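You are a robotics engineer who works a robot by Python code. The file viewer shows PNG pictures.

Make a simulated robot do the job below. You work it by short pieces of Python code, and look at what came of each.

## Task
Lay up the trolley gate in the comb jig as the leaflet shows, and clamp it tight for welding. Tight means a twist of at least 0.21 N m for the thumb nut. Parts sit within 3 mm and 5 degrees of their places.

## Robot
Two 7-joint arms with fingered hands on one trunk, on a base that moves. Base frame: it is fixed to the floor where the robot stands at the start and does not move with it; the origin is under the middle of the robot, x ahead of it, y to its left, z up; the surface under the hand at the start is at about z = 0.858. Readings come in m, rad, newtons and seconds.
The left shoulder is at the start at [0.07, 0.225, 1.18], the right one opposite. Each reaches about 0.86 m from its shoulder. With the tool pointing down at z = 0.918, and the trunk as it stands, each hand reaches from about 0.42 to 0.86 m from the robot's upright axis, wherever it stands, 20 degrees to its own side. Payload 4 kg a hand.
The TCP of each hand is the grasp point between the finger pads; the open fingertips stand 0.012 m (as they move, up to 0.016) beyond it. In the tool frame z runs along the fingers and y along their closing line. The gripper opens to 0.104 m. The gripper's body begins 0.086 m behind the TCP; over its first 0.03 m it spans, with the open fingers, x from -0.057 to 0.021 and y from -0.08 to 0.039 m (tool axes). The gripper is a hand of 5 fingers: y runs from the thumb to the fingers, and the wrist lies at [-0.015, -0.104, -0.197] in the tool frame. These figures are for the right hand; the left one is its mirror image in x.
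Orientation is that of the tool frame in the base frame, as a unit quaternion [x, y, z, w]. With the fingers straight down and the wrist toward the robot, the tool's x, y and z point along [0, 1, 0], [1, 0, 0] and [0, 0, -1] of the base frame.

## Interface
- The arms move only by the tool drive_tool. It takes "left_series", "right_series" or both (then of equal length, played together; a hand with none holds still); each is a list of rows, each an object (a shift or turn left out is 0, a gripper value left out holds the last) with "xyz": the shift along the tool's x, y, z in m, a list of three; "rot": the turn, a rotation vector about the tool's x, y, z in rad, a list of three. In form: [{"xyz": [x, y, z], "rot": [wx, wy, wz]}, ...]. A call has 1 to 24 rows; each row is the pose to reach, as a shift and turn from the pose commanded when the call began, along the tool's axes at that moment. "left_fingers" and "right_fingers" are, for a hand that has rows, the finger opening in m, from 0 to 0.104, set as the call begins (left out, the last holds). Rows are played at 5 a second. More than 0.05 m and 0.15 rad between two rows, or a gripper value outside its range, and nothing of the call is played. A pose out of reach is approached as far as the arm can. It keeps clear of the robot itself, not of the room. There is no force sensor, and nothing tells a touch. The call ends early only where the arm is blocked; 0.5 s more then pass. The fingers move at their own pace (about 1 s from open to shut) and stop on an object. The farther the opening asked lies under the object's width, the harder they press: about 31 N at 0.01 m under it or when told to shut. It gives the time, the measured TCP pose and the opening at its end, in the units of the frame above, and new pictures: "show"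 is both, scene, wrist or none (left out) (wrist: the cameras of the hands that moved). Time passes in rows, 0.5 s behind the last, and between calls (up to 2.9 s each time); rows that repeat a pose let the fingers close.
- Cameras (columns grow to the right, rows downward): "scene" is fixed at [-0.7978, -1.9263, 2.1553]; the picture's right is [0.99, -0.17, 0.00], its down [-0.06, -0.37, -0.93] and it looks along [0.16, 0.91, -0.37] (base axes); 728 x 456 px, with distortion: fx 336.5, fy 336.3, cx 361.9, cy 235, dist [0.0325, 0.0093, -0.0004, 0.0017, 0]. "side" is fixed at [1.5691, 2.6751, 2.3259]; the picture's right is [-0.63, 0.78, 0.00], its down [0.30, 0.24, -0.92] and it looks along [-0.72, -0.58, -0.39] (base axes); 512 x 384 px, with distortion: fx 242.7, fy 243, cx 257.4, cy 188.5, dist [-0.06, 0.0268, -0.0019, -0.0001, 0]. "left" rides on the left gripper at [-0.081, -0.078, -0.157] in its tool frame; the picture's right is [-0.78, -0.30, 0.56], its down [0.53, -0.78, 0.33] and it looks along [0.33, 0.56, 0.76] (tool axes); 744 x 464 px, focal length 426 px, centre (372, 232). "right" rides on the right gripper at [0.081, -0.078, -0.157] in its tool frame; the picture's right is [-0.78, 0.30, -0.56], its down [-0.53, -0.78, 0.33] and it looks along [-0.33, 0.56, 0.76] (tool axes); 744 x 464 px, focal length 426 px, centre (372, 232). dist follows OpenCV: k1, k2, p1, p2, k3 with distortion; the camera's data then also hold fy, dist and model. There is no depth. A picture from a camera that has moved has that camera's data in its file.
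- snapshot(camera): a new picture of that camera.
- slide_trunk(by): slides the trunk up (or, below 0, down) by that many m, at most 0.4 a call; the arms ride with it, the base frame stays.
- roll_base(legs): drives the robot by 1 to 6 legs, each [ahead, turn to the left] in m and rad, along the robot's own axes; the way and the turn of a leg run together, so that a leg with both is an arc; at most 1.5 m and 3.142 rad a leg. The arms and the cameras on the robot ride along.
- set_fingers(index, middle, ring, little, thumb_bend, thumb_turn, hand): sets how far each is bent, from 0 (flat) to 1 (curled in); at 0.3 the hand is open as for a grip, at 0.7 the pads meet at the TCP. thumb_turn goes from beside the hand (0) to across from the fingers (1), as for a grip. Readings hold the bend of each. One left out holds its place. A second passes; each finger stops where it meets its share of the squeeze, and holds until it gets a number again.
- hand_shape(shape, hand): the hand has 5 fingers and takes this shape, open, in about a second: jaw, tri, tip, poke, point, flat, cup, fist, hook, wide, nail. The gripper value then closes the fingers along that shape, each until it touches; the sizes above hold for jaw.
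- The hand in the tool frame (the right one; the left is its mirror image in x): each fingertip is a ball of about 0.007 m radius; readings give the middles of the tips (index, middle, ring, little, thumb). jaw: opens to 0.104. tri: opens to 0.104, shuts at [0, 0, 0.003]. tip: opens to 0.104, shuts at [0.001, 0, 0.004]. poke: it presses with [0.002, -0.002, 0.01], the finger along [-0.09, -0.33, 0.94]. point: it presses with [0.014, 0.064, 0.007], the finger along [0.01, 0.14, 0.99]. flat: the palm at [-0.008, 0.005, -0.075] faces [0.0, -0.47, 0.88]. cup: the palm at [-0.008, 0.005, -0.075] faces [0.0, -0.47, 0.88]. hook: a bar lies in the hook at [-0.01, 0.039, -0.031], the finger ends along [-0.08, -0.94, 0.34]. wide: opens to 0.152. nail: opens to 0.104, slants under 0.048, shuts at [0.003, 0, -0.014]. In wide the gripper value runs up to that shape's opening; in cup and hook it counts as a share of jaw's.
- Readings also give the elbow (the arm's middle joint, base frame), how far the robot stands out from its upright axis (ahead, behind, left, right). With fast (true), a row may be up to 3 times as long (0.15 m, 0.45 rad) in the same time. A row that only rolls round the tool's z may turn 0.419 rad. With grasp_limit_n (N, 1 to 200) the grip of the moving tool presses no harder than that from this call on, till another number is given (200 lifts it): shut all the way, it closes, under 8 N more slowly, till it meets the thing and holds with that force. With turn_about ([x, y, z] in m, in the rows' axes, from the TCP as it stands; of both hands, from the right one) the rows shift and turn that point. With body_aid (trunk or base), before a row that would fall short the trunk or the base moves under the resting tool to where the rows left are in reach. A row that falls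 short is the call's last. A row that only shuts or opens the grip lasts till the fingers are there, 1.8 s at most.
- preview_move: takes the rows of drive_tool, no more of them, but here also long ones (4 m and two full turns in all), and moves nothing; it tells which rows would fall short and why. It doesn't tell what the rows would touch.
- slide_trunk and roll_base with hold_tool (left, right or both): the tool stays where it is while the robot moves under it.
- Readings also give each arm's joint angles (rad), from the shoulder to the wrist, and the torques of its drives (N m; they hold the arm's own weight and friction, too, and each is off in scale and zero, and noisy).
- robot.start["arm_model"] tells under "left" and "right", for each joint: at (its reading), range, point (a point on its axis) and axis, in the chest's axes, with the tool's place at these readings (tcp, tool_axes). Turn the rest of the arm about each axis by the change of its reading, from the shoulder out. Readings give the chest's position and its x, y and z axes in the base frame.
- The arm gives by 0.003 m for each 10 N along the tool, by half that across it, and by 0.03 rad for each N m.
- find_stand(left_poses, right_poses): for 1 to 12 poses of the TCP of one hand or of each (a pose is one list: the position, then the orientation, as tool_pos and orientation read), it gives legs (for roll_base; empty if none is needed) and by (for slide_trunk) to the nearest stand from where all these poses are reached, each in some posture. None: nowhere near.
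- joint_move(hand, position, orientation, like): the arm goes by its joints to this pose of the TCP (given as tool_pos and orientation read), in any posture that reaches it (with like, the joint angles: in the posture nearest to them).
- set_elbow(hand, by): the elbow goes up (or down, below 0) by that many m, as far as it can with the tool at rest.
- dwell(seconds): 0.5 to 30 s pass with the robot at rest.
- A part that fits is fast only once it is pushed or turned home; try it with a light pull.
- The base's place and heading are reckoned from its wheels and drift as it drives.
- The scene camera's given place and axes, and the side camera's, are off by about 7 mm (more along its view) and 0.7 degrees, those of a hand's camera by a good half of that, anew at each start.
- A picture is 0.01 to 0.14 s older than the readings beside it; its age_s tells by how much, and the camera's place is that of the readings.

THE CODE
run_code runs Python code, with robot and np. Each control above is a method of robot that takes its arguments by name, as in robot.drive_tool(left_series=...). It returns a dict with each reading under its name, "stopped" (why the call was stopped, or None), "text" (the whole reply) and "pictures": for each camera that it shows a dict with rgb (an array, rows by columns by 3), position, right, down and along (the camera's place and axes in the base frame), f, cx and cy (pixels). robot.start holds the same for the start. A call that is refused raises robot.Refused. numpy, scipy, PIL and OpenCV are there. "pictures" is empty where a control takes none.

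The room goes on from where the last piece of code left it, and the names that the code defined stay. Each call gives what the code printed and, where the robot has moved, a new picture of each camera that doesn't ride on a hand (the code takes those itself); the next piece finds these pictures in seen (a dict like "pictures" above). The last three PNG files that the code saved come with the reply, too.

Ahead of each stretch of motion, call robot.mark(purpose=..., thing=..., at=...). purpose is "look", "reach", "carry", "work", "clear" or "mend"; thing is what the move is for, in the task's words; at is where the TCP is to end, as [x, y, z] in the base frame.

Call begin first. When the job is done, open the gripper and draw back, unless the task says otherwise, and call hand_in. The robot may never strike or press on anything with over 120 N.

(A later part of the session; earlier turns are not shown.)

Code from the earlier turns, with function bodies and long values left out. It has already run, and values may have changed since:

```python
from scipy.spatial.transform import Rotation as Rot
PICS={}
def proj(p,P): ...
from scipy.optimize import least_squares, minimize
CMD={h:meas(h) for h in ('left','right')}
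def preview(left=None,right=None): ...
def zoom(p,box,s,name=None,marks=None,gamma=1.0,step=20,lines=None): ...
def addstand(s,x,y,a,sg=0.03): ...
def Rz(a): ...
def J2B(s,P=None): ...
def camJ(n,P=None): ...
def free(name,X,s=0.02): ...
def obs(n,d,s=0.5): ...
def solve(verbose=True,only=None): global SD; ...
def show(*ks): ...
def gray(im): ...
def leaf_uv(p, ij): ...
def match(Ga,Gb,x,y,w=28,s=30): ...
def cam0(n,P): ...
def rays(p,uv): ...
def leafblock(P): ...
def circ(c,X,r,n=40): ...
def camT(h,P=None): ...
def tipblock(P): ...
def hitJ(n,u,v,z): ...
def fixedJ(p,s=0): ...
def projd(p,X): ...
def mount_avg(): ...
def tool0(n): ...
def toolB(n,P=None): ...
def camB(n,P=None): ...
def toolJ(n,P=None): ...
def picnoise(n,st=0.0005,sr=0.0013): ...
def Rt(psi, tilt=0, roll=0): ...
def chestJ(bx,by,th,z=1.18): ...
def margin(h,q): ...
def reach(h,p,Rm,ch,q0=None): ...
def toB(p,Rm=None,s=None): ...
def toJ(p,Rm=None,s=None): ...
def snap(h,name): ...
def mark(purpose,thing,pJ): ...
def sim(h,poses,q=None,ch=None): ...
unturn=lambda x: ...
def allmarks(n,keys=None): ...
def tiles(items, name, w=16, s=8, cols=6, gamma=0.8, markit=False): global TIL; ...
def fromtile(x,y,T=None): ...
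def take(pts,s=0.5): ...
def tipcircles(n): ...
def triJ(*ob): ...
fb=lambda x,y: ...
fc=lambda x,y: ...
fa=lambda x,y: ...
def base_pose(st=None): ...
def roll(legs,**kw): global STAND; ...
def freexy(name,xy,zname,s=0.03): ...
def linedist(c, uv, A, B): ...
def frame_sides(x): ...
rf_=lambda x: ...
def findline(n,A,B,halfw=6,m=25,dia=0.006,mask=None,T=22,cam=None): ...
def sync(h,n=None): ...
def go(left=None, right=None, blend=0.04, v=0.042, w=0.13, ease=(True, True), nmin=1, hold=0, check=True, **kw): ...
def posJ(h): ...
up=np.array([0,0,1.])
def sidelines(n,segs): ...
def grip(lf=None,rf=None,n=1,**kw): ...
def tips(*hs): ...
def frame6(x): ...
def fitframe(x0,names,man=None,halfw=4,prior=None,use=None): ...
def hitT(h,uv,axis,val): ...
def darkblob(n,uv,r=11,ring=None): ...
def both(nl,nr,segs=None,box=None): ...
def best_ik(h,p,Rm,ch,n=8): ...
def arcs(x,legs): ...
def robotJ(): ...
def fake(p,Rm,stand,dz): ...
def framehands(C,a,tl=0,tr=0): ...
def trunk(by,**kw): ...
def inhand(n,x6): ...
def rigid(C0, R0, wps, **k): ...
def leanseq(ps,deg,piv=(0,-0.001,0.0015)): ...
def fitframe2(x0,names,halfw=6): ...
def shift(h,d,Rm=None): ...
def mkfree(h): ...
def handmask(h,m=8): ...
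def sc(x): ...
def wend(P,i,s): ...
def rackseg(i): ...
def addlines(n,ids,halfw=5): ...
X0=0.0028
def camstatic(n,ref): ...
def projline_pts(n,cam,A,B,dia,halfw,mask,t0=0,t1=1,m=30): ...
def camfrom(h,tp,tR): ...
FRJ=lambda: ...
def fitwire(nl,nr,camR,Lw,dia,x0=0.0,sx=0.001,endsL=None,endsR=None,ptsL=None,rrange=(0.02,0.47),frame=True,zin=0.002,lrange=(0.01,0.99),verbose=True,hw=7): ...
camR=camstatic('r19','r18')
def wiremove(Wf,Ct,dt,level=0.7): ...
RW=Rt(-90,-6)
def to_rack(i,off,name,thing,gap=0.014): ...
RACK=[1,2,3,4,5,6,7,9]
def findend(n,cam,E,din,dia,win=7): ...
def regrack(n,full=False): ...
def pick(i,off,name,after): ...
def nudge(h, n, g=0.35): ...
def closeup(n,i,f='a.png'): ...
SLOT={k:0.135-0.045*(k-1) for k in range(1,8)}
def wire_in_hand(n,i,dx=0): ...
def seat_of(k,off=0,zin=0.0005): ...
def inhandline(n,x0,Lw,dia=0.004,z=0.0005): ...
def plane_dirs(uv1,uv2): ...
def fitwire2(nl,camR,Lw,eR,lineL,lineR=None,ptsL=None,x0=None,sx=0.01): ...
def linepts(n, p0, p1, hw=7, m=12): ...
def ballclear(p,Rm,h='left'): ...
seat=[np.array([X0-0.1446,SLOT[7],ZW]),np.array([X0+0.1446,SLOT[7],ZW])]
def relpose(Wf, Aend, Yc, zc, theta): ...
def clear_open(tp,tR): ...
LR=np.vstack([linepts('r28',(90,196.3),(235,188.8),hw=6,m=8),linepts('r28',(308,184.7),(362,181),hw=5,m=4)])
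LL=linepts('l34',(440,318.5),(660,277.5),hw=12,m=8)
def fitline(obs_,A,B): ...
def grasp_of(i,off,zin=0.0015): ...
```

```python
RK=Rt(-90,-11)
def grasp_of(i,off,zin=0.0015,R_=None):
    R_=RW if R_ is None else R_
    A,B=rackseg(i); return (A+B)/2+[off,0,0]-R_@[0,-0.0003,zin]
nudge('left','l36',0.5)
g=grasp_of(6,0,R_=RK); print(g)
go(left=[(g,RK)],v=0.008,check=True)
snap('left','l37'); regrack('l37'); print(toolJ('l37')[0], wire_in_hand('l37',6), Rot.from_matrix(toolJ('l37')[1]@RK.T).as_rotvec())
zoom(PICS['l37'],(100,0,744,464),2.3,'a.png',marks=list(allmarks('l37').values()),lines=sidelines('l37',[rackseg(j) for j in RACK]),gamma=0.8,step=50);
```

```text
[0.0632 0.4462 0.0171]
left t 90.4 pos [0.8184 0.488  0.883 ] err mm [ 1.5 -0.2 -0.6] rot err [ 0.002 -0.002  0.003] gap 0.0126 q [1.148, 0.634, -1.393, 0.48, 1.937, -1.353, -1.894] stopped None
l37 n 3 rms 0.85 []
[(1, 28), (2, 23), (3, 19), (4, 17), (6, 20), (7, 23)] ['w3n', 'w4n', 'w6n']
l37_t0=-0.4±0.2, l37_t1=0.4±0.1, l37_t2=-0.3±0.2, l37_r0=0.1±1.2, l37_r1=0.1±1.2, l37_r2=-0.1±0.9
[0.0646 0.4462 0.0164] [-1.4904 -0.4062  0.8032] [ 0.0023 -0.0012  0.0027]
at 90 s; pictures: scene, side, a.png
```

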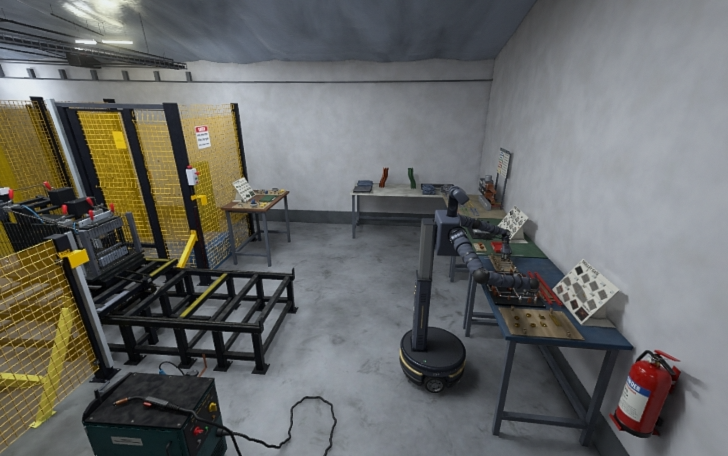

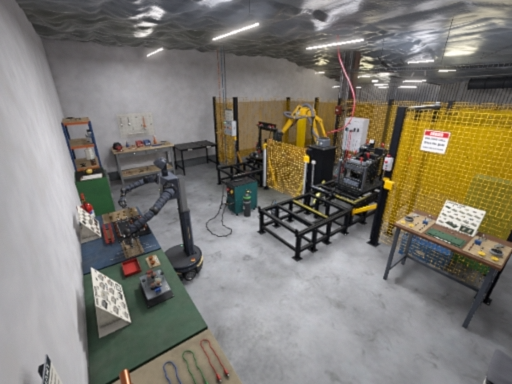

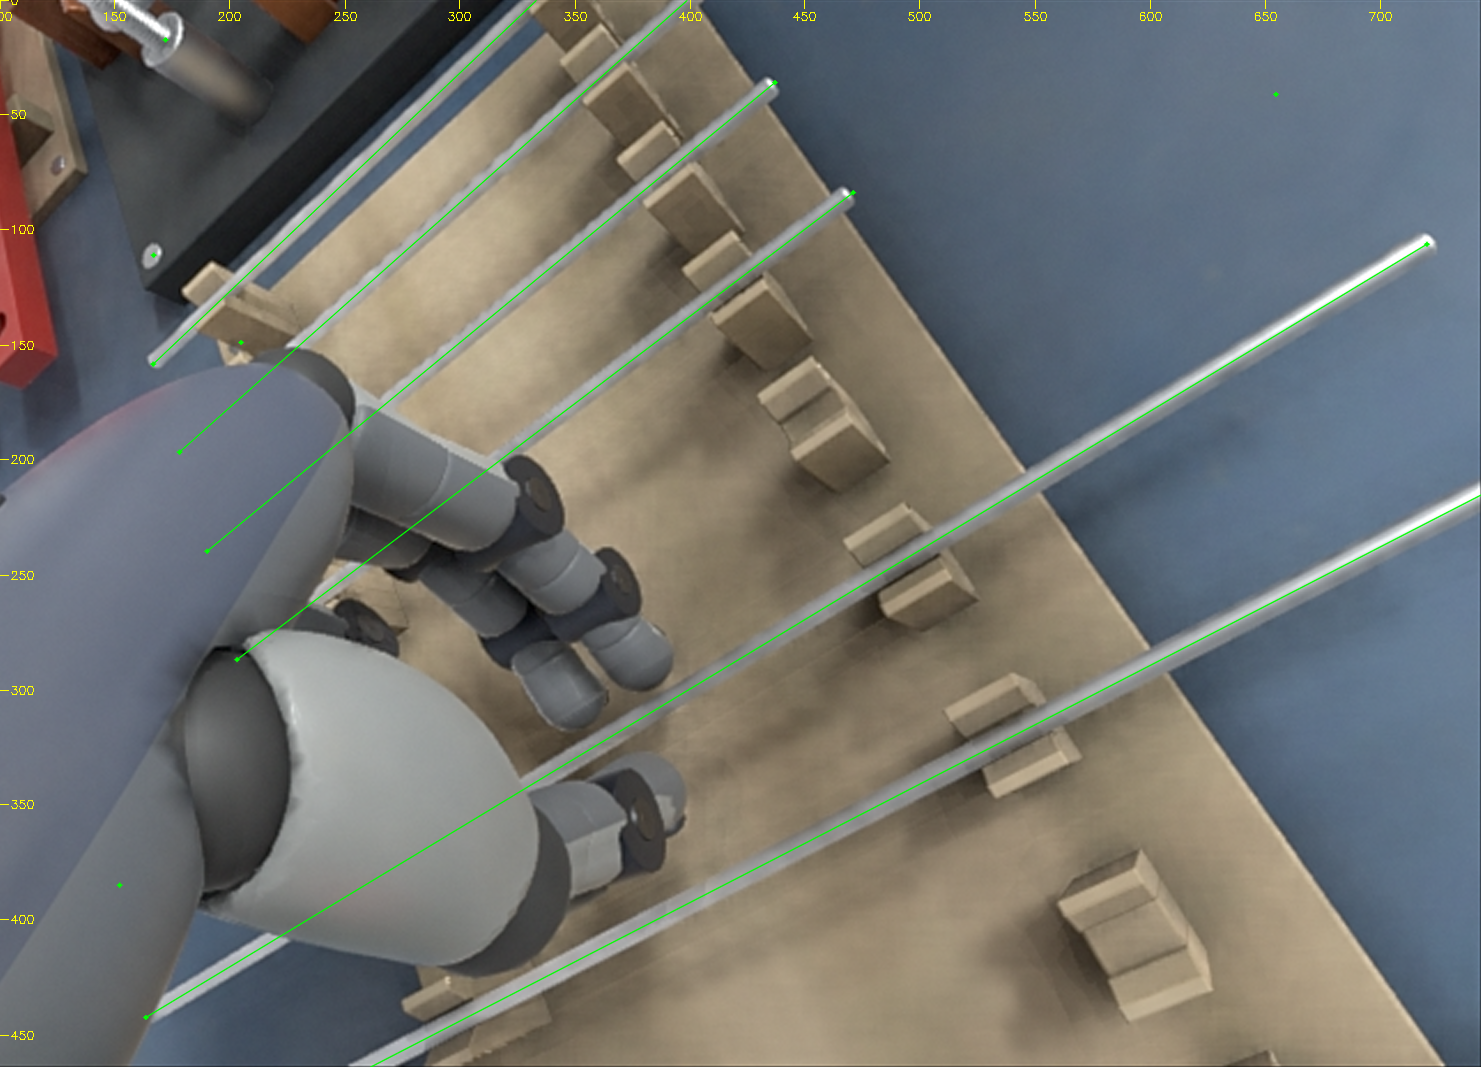

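```python
nudge('left','l37',0.8)
grip(lf=0.001,grasp_limit_n=6); tips('left')
snap('left','l38')
zoom(PICS['l38'],(100,0,744,464),2.3,'a.png',lines=sidelines('l38',[rackseg(j) for j in RACK]),gamma=0.8,step=50);
zoom(PICS['l38'],(290,240,440,390),6,'b.png',gamma=0.8,step=20);
```

```text
left t 91.7 pos [0.8178 0.4876 0.8838] err mm [-0.2 -0.4  0.7] rot err [ 0.    -0.     0.001] gap 0.0002 q [1.148, 0.634, -1.393, 0.48, 1.937, -1.353, -1.894] stopped None
left 0.0002 [[-8.3, 5.1, 3.0], [8.7, 4.4, 2.6], [-0.6, -5.4, 2.3]] [0.7, 0.71, 0.98, 0.99, 0.72, 1.0]
at 92 s; pictures: scene, side, a.png, b.png
```

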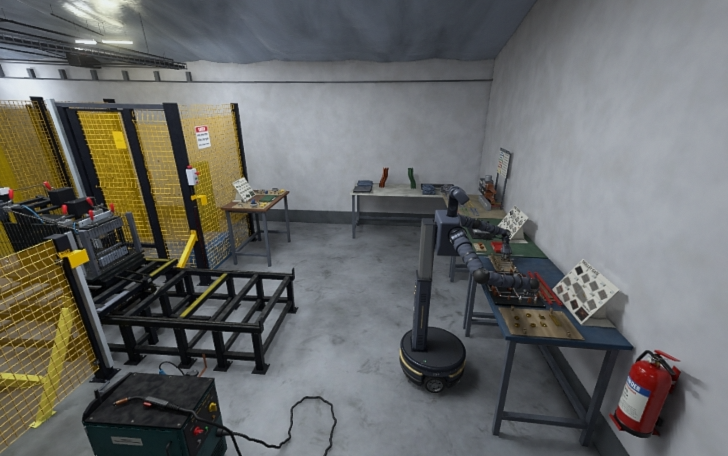

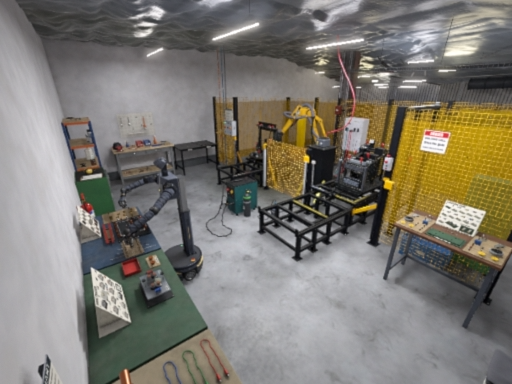

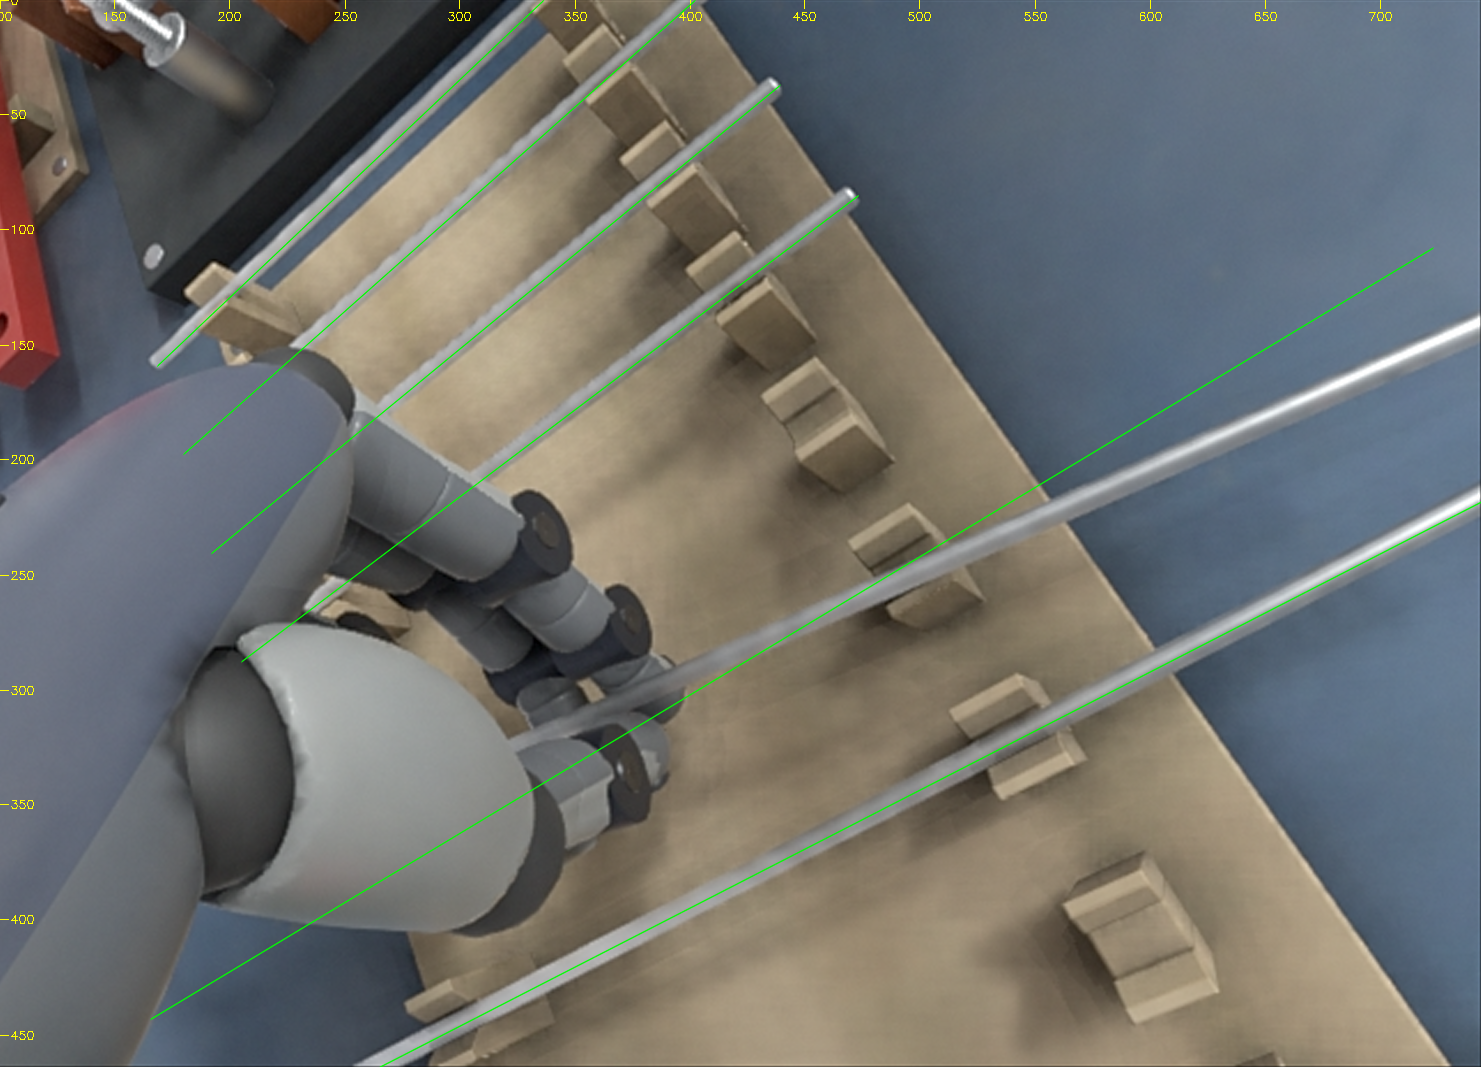

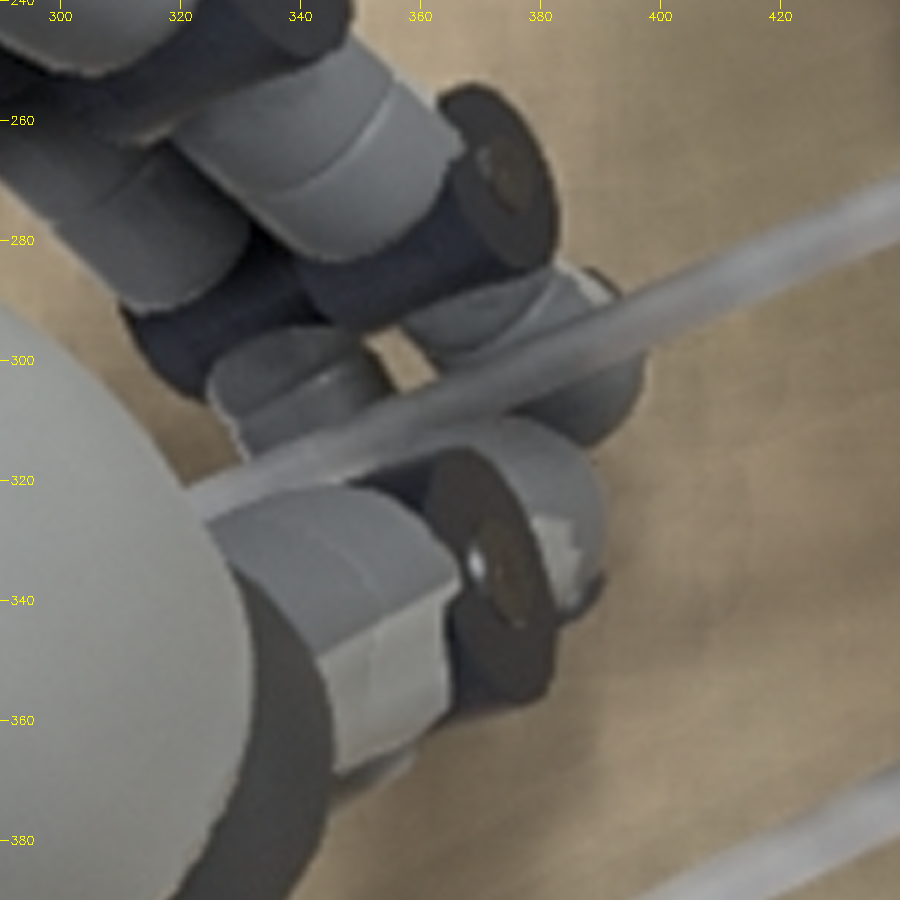

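```python
RACK.remove(6)
for k in range(1,7):
    x0,x1=(-0.142,0.147) if k in(1,4) else (-0.027,0.147)
    print(k,[[proj(camR,np.array([x,SLOT[k],z])).round(0).tolist() for x in (x0,x1)] for z in (0.03,0.05,0.08)])
LL=linepts('l38',(420,282),(730,150),hw=12,m=12); print(LL)
def inhand1(n,LL,dia=0.004):
    # wire direction in the hand from the image line and its width
    cT=camT('left')
    print(cT)
print(camT('left'))
zoom(PICS['l38'],(100,330,300,464),5,'a.png',gamma=0.8,step=20);
```

```text
1 [[[22.0, -8.0], [303.0, 35.0]], [[18.0, -30.0], [307.0, 20.0]], [[11.0, -67.0], [313.0, -4.0]]]
2 [[[164.0, 35.0], [315.0, 54.0]], [[165.0, 16.0], [320.0, 39.0]], [[165.0, -15.0], [327.0, 15.0]]]
3 [[[172.0, 59.0], [329.0, 75.0]], [[173.0, 40.0], [333.0, 60.0]], [[174.0, 9.0], [341.0, 36.0]]]
4 [[[25.0, 76.0], [343.0, 98.0]], [[20.0, 53.0], [348.0, 82.0]], [[11.0, 14.0], [357.0, 58.0]]]
5 [[[192.0, 117.0], [359.0, 122.0]], [[193.0, 98.0], [365.0, 107.0]], [[196.0, 66.0], [375.0, 83.0]]]
6 [[[203.0, 151.0], [376.0, 150.0]], [[205.0, 132.0], [383.0, 135.0]], [[209.0, 101.0], [394.0, 111.0]]]
[[420.4407 283.0351  10.25  ]
 [448.7205 271.2651   8.75  ]
 [476.5595 258.46    10.5   ]
 [504.6434 246.23    10.5   ]
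 [531.7479 231.6998   4.    ]
 [559.5869 218.8948   5.75  ]
 [587.9646 207.3548   4.75  ]
 [616.1464 195.3548   4.75  ]
 [644.2303 183.1248   5.25  ]
 [672.608  171.5848   4.25  ]
 [700.6429 159.2398   5.    ]
 [728.7268 147.0098   5.5   ]]
{'position': array([-0.0811, -0.0742, -0.1525]), 'right': array([-0.7793, -0.3035,  0.5482]), 'down': array([ 0.537 , -0.7743,  0.3348]), 'along': array([0.3229, 0.5553, 0.7664]), 'f': 425.7, 'cx': 371.5, 'cy': 231.5}
at 92 s; pictures: a.png
```

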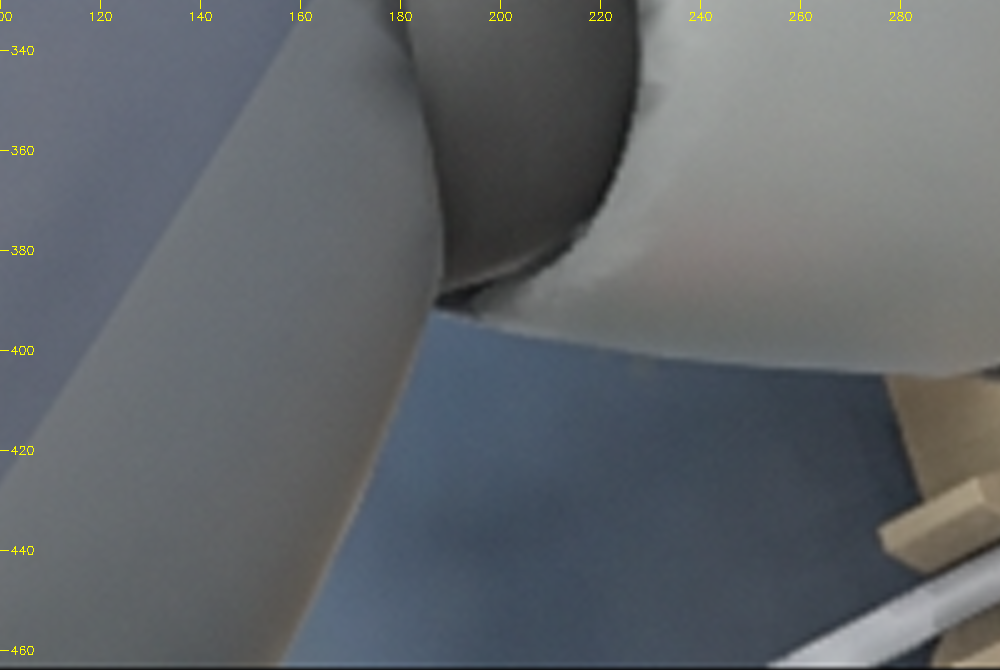

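```python
from scipy.ndimage import map_coordinates
def lineedges(n,p0,p1,hw=12,m=12,wmin=5,wmax=18):
    # both outer edges of a wire: first departure from the background colour on either side
    im=np.asarray(PICS[n]['rgb']).astype(np.float32)
    p0=np.array(p0,float);p1=np.array(p1,float); d=(p1-p0)/np.linalg.norm(p1-p0); nn=np.array([-d[1],d[0]]); out=[]
    s=np.arange(-hw,hw+0.01,0.2)
    for t in np.linspace(0,1,m):
        c=p0+t*(p1-p0); pr=0
        for a in range(-4,5):
            q=c+a*d+s[:,None]*nn; pr=pr+np.stack([map_coordinates(im[...,k],[q[:,1],q[:,0]],order=1,mode='nearest') for k in range(3)],1)/9
        e=[]
        for P_,S_ in ((pr,s),(pr[::-1],s[::-1])):
            bg=P_[:8].mean(0); dv=np.linalg.norm(P_-bg,axis=1); i=np.argmax(dv>18)
            if i==0: e.append(np.nan); continue
            lev=dv[min(i+8,len(dv)-1)]; j=np.argmax(dv>lev/2); e.append(np.interp(lev/2,dv[j-1:j+1],S_[j-1:j+1]) if S_[0]<0 else -np.interp(lev/2,dv[j-1:j+1],-S_[j-1:j+1]))
        if np.isfinite(e).all() and wmin<e[1]-e[0]<wmax: out.append(np.r_[c+nn*(e[0]+e[1])/2,e[1]-e[0]])
    return np.array(out)
def family(LL,c0=(0,0.002,-0.008),dia=0.004):
    cT=camT('left'); out=[]
    for sz in (-0.3,-0.15,0,0.15,0.3):
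        def rr(x):
            C=np.array([0,x[0],x[1]]); d=np.array([1,x[2],sz]); d/=np.linalg.norm(d)
            return np.r_[linedist(cT,LL[:,:2],C-0.1*d,C+0.1*d),(x[0]-c0[1])/0.003,(x[1]-c0[2])/0.002]
        x=least_squares(rr,[c0[1],c0[2],0],x_scale=[.001,.001,.01]).x
        C=np.array([0,x[0],x[1]]); d=np.array([1,x[2],sz]); d/=np.linalg.norm(d)
        dist=np.linalg.norm(np.cross(C-cT['position'],d)); wp=[]
        nrm=np.cross(C-cT['position'],d); nrm/=np.linalg.norm(nrm)
        w=np.abs(linedist(cT,LL[:,:2],C-0.1*d+nrm*dia/2,C+0.1*d+nrm*dia/2)-linedist(cT,LL[:,:2],C-0.1*d-nrm*dia/2,C+0.1*d-nrm*dia/2))
        print('sz',sz,'y,z',(x[:2]*1000).round(1),'sy',x[2].round(3),'width pred',w[[0,-1]].round(1),'ratio',np.median(LL[:,2]/w).round(3), 'end',proj(cT,C-0.1446*d).round(0))
L38=lineedges('l38',(570,215),(735,145),m=10); print(L38)
L38b=lineedges('l38',(420,283),(470,262),m=4); print(L38b)
family(np.vstack([L38b,L38]))
L32=lineedges('l32',(440,295),(660,264.5),m=10); print(L32[:,2]); family(L32)
L37=lineedges('l37',(570,193),(705,115),m=8); print(L37[:,2]); family(L37,c0=(0,-0.0004,0.0008))
```

```text
[[570.9137 217.1536  11.4778]
 [589.2312 209.3387  11.2152]
 [607.4864 201.3767  11.2473]
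 [625.7079 193.3354  11.4581]
 [644.0911 185.675   11.0726]
 [662.3247 177.6621  11.3105]
 [680.5337 169.5913  11.4705]
 [698.9092 161.9129  11.2775]
 [717.1992 154.0331  11.0457]
 [735.4099 145.9662  11.4767]]
[[420.0723 283.1722  10.4444]
 [436.5746 275.7809  10.5258]
 [453.1292 268.514   10.8673]
 [469.8246 261.5825  10.7039]]
sz -0.3 y,z [ 1.4 -7.9] sy 0.01 width pred [ 9.8 10.5] ratio 1.091 end [692. 165.]
sz -0.15 y,z [ 1.4 -7.9] sy 0.077 width pred [10.  12.1] ratio 1.002 end [726. 150.]
sz 0 y,z [ 1.4 -7.9] sy 0.143 width pred [10.4 13.9] ratio 0.903 end [761. 135.]
sz 0.15 y,z [ 1.4 -7.9] sy 0.209 width pred [10.7 16.1] ratio 0.808 end [790. 122.]
sz 0.3 y,z [ 1.4 -7.9] sy 0.276 width pred [11.2 18.7] ratio 0.717 end [809. 114.]
[10.7967 11.1122 11.3416 11.4513 11.8236 12.0048 12.3749 12.6663 12.8451 13.2584]
sz -0.3 y,z [ 3.7 -8.2] sy 0.331 width pred [10.1 11.4] ratio 1.105 end [758. 254.]
sz -0.15 y,z [ 3.7 -8.2] sy 0.376 width pred [10.4 12.6] ratio 1.039 end [794. 250.]
sz 0 y,z [ 3.7 -8.2] sy 0.422 width pred [10.8 14. ] ratio 0.962 end [827. 246.]
sz 0.15 y,z [ 3.7 -8.2] sy 0.467 width pred [11.3 15.6] ratio 0.888 end [853. 242.]
sz 0.3 y,z [ 3.7 -8.2] sy 0.512 width pred [11.8 17.5] ratio 0.813 end [866. 241.]
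[10.9947 10.5714 10.6055 10.5014 10.6735 10.8457 10.7516 10.8946]
sz -0.3 y,z [-0.2  0.8] sy -0.139 width pred [9.4 9.5] ratio 1.132 end [656. 145.]
sz -0.15 y,z [-0.2  0.8] sy -0.067 width pred [10.3 10.9] ratio 1.011 end [686. 127.]
sz 0 y,z [-0.2  0.8] sy 0.005 width pred [11.2 12.5] ratio 0.896 end [716. 109.]
sz 0.15 y,z [-0.2  0.8] sy 0.077 width pred [12.4 14.3] ratio 0.794 end [742.  93.]
sz 0.3 y,z [-0.2  0.8] sy 0.149 width pred [13.7 16.5] ratio 0.7 end [759.  83.]
at 92 s; pictures: none, as the robot has not moved
```

```python
p,Rm=toJ(*CMD['left']); Rh=Rz(0.14)@Rt(-90,0)
tgt=np.array([X0+0.001,SLOT[4]+0.001,0.064])
mark('carry','long wire',tgt)
go(left=[(p+[0,0,0.075],Rm),(np.array([X0+0.005,0.06,0.095]),Rh),(tgt,Rh)],blend=0.04,v=0.036)
tips('left')
snap('left','l39'); snap('right','r29')
zoom(PICS['l39'],(200,0,744,464),2,'a.png',gamma=0.8,step=50)
zoom(PICS['r29'],(0,0,460,220),3.3,'b.png',gamma=0.8,step=20);
```

```text
left t 95.5 pos [0.6449 0.0764 0.9293] err mm [ 0.3  2.9 -1.2] rot err [ 0.     0.004 -0.007] gap 0.0002 q [1.187, 0.384, -1.578, 1.422, 1.567, -0.796, -0.555] stopped None
left 0.0002 [[-8.2, 4.6, 3.7], [8.7, 4.4, 2.6], [-0.2, -2.7, 2.2]] [0.71, 0.71, 1.0, 1.0, 0.72, 1.0]
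at 95 s; pictures: scene, side, a.png, b.png
```

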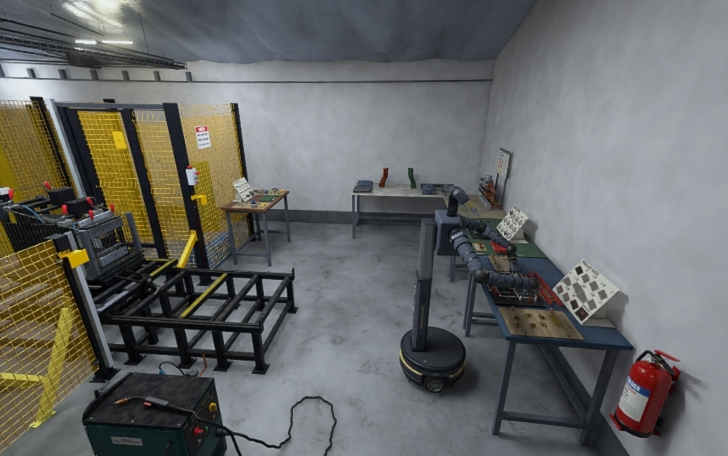

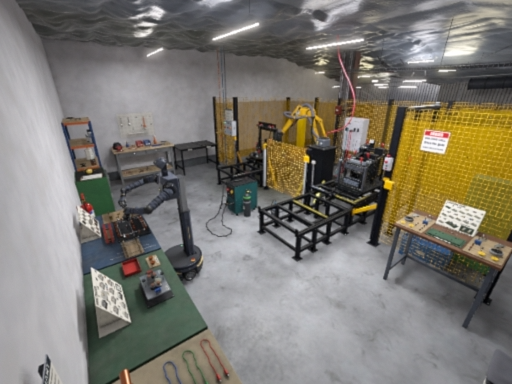

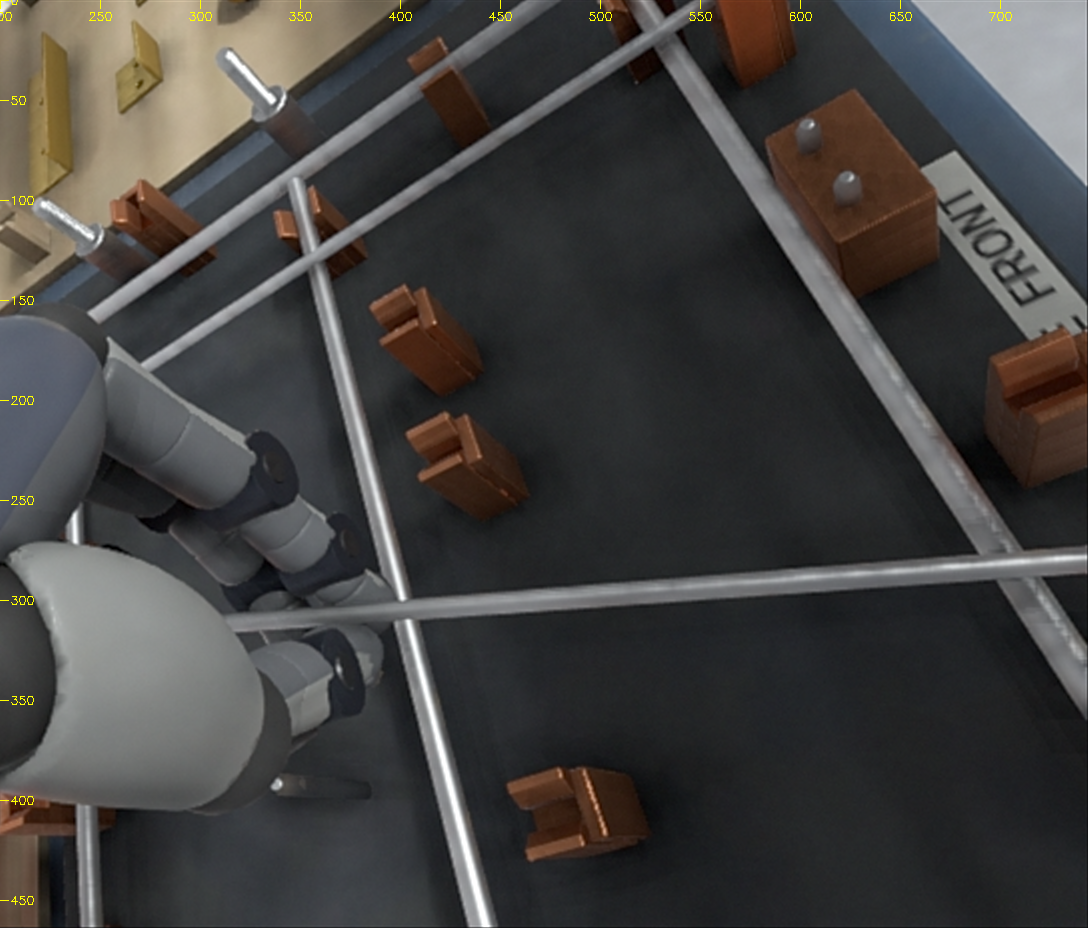

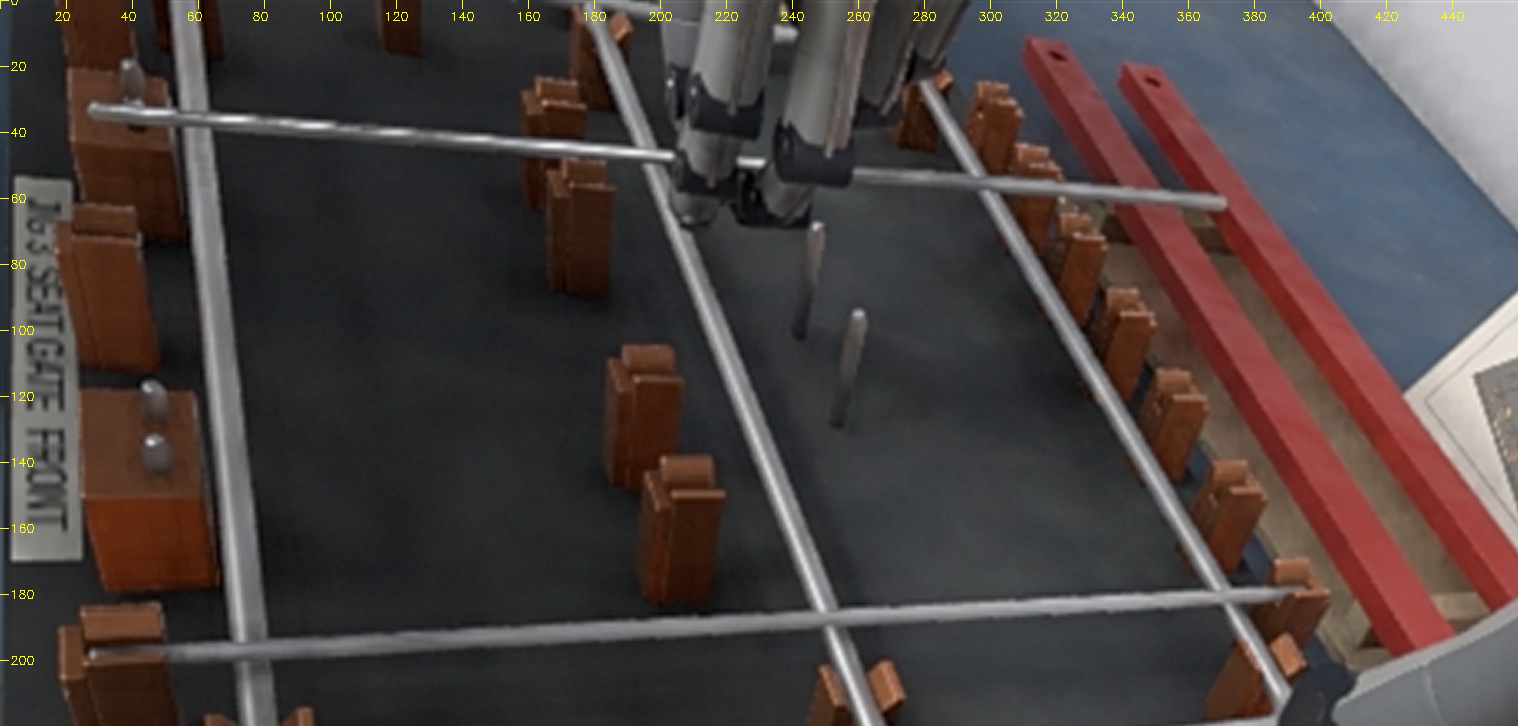

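```python
LL=lineedges('l39',(430,303.5),(670,285.5),m=10)
Wf=fitwire2('l39',camR,0.2892,{-1:(27.0,33.5),1:(371,61.3)},LL[:,:2],ptsL=[((X0,-0.2151,0.0575),(312.5,28)),((-0.1303,-0.0589,0.0354),(624.5,88))])
cl=camfrom('left',Wf['tp'],Wf['tR'])
print(Wf['x'][:6]*1000, Wf['tp'], toJ(*CMD['left'])[0])
zoom(PICS['l39'],(200,0,744,464),2.5,'a.png',gamma=0.8,step=50,lines=[proj(cl,np.array(s)) for s in FRJ()]+[proj(cl,np.array([Wf['A'],Wf['B']]))]+[proj(cl,np.array([[X0,-0.17,0.0245],[X0,0.1,0.0245]]))],marks=list(allmarks('l39').values()))
zoom(PICS['r29'],(10,15,60,55),12,'b.png',gamma=0.7,step=10,marks=[proj(camR,Wf['A'])])
zoom(PICS['r29'],(340,40,390,80),12,'c.png',gamma=0.7,step=10,marks=[proj(camR,Wf['B'])]);
```

```text
cost 6.6 in hand [  -3.3    1.1   -7.9  415.9 -205.2] A [-137.3   37.6   44.9] B [137.4 -35.7  97.8] C [ 0.   1.  71.3]
[-0.1386 -1.1126  0.547  -0.636  -0.4642 -0.6185] [0.0031 0.0025 0.0635] [0.0038 0.001  0.064 ]
at 95 s; pictures: a.png, b.png, c.png
```

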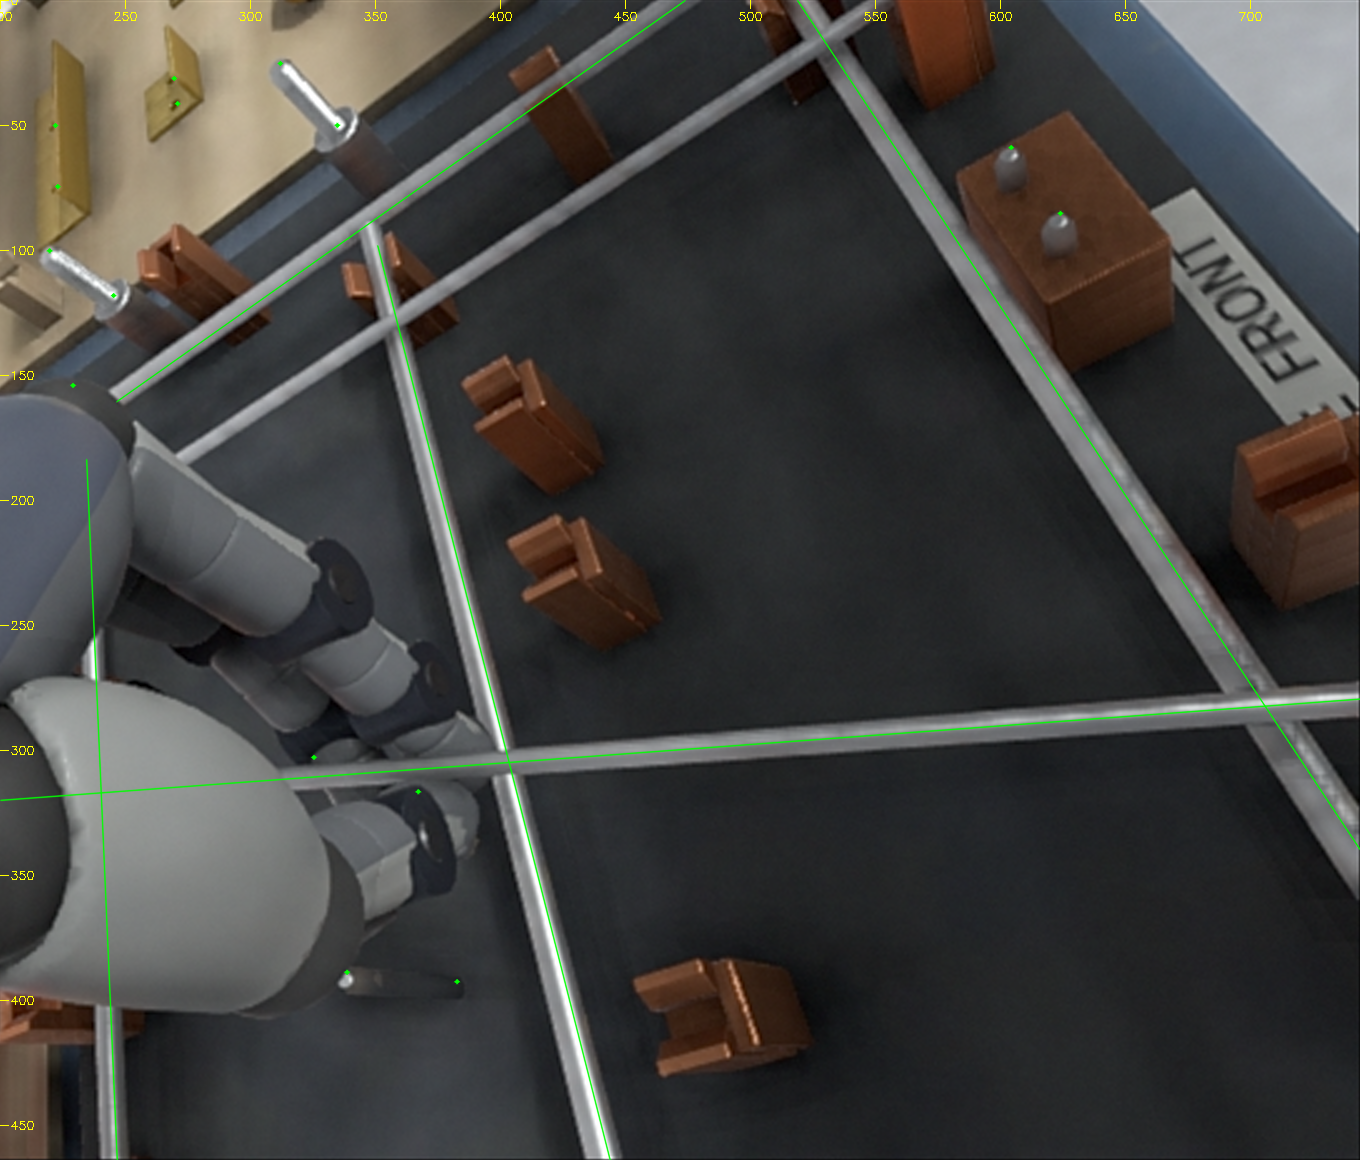

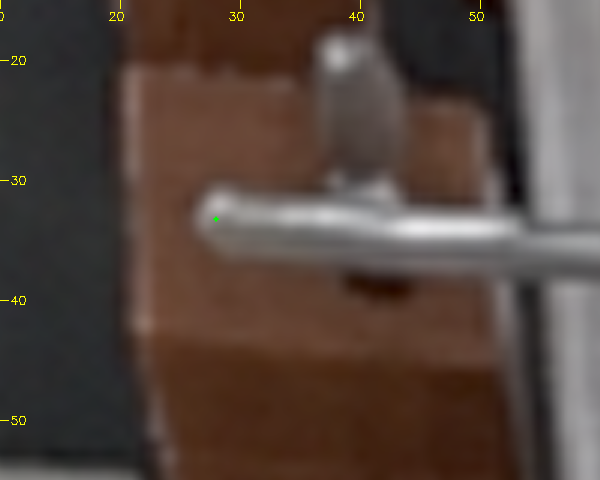

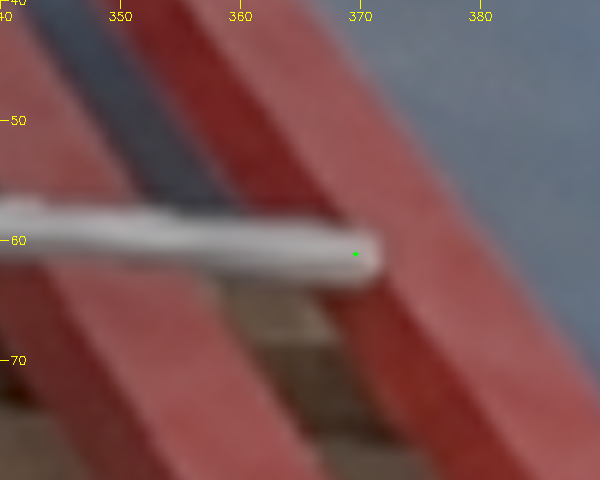

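```python
def passage(Wf,tp,tR):
    return tp+tR@[0,-0.0005-0.0045*Wf['x'][9],0.0033]
def plan_rel(Wf,k,XA,zc,zy=-0.13,zA=0.0303,dz=0):
    from scipy.optimize import fsolve
    Aend=np.array([XA,SLOT[k],zA])
    def f(u):
        tp,tR,_,_=relpose(Wf,Aend,u[0],zc,u[1]); return [passage(Wf,tp,tR)[1]-SLOT[k],tR[1,2]-zy]
    u=fsolve(f,[SLOT[k],0]); tp,tR,p2,R2=relpose(Wf,Aend,u[0],zc,u[1])
    _,_,p1,R1=relpose(Wf,Aend+[0,0,0.0125],u[0],zc+0.010,u[1])
    print('Yc',u[0].round(4),'theta',u[1].round(3),'tcp',tp,'passage',passage(Wf,tp,tR)*1000)
    return tp,tR,(p1,R1),(p2,R2)
nudge('left','l39',0.0)
# the reading at the end of a long move lags; trust the commanded pose half way
pc,Rc=toJ(*CMD['left']); print(pc-Wf['tp'])
tp,tR,w1,w2=plan_rel(Wf,4,-0.1412,0.0492)
print(clear_open(tp,tR))
corr=-(pc-Wf['tp'])*0.6
w1=(w1[0]+corr,w1[1]); w2=(w2[0]+corr,w2[1])
mark('carry','long wire',w2[0])
go(left=[w1,w2],v=0.005,w=0.07,blend=0.004)
snap('left','l40'); snap('right','r30')
zoom(PICS['l40'],(200,0,744,464),2,'a.png',gamma=0.8,step=50)
zoom(PICS['r30'],(0,0,400,160),3.8,'b.png',gamma=0.8,step=20);
```

```text
[ 0.0007 -0.0015  0.0005]
Yc -0.0029 theta -0.096 tcp [ 0.0044 -0.0018  0.041 ] passage [ 3.3445 -0.     37.4585]
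[[  5.    6.6   3.  134.7 140.7 147.1]
 [  5.    8.    2.7 130.5 136.5 151.2]
 [  5.1   9.3   2.6 126.9 132.9 154.8]]
left t 97.2 pos [0.6437 0.0697 0.9094] err mm [-0.8 -0.3  1.7] rot err [ 0.004  0.003 -0.004] gap 0.0002 q [1.11, 0.417, -1.574, 1.415, 1.536, -0.634, -0.38] stopped None
at 97 s; pictures: scene, side, a.png, b.png
```

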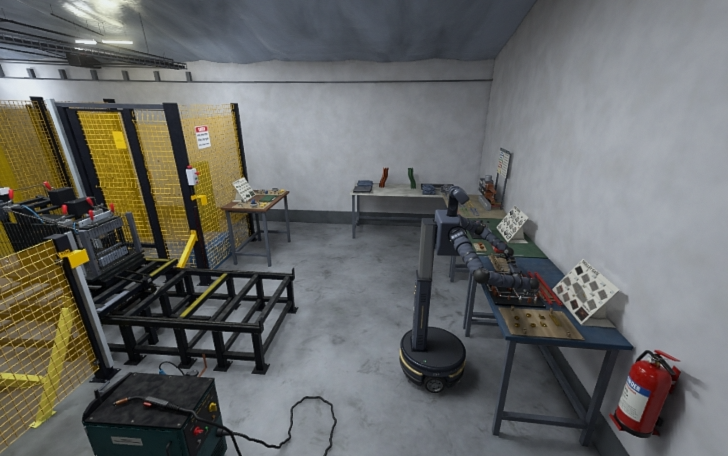

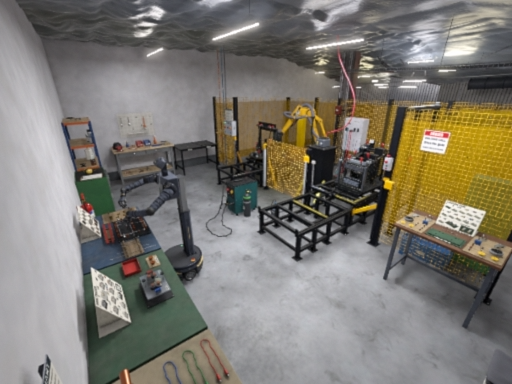

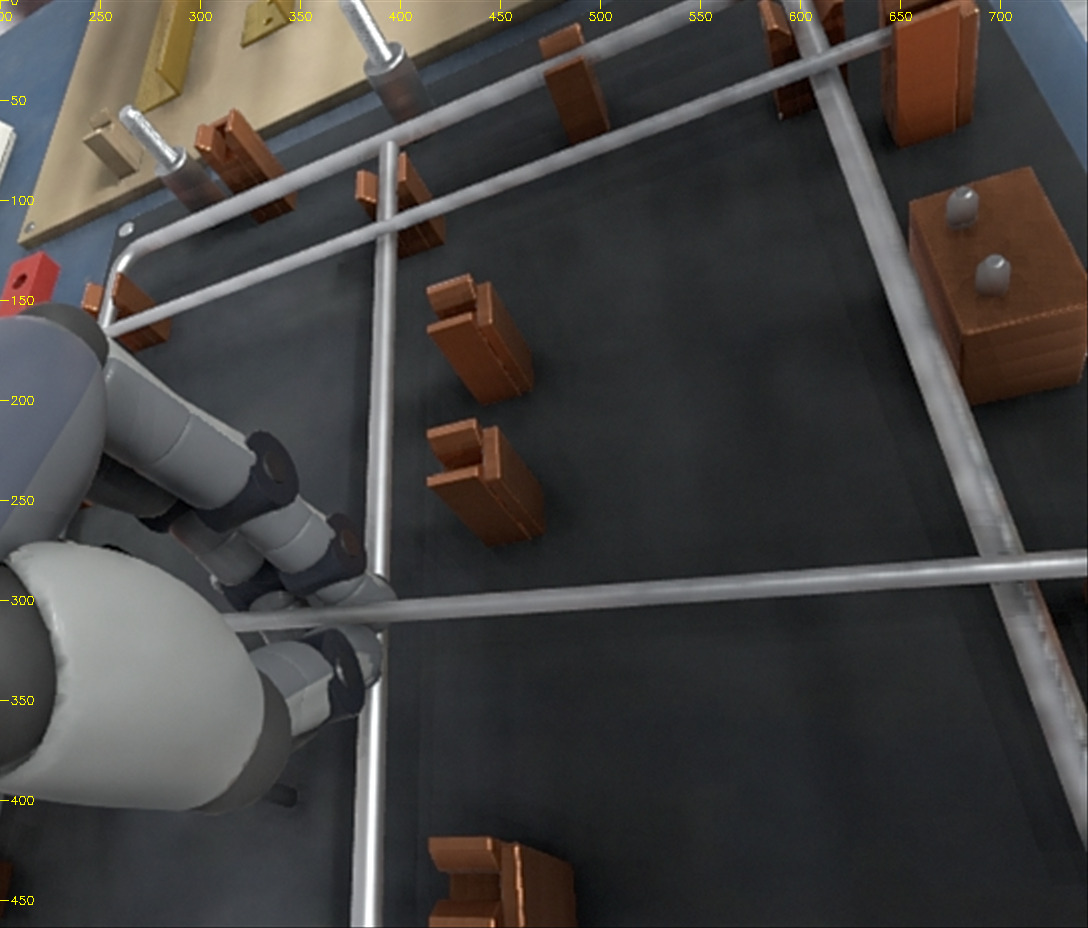

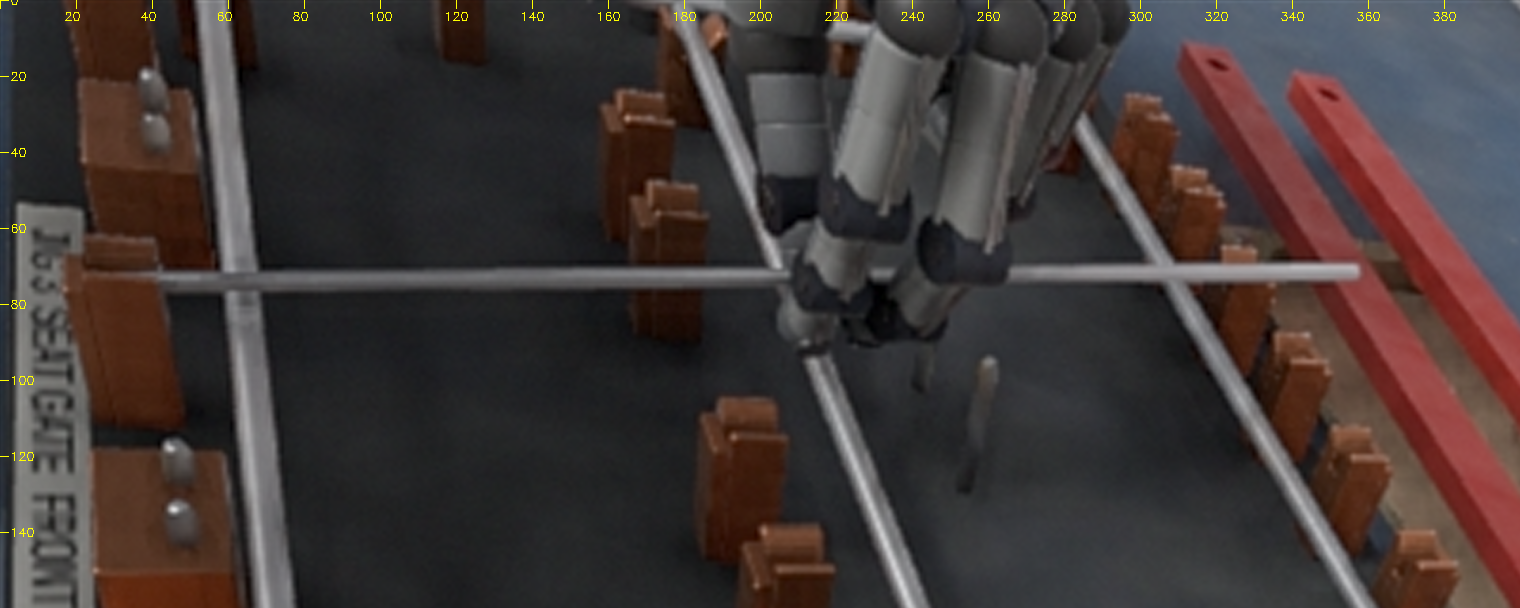

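```python
LL=lineedges('l40',(430,304),(670,286.5),m=10)
LR=linepts('r30',(75,73.8),(160,73),hw=5,m=6)
Wf=fitwire2('l40',camR,0.2892,{1:(356.7,71.3)},LL[:,:2],lineR=LR[:,:2],ptsL=[((0.0987,-0.2151,0.0575),(263.5,55.5)),((-0.1303,-0.0589,0.0354),(698,129))])
print(Wf['x'][:6]*1000, Wf['tp'], toJ(*CMD['left'])[0]); print('passage',passage(Wf,Wf['tp'],Wf['tR'])*1000); print(clear_open(Wf['tp'],Wf['tR'])[:,:3])
zoom(PICS['r30'],(10,50,70,100),12,'b.png',gamma=0.7,step=10,marks=[proj(camR,Wf['A'])]);
```

```text
cost 3.6 in hand [  -1.7    1.8   -8.2  420.  -204.7] A [-139.5    0.4   31.3] B [147.1  -7.1  68.8] C [ 3.8 -3.4 50. ]
[ 0.1691  0.6879 -0.7669  0.2517 -0.6626 -1.0804] [ 0.0043 -0.0022  0.0416] [ 0.0046 -0.0024  0.0412]
passage [ 3.2293 -0.346  38.0629]
[[5.6 7.  3.6]
 [5.5 8.3 3.3]
 [5.6 9.6 3.2]]
at 97 s; pictures: b.png
```

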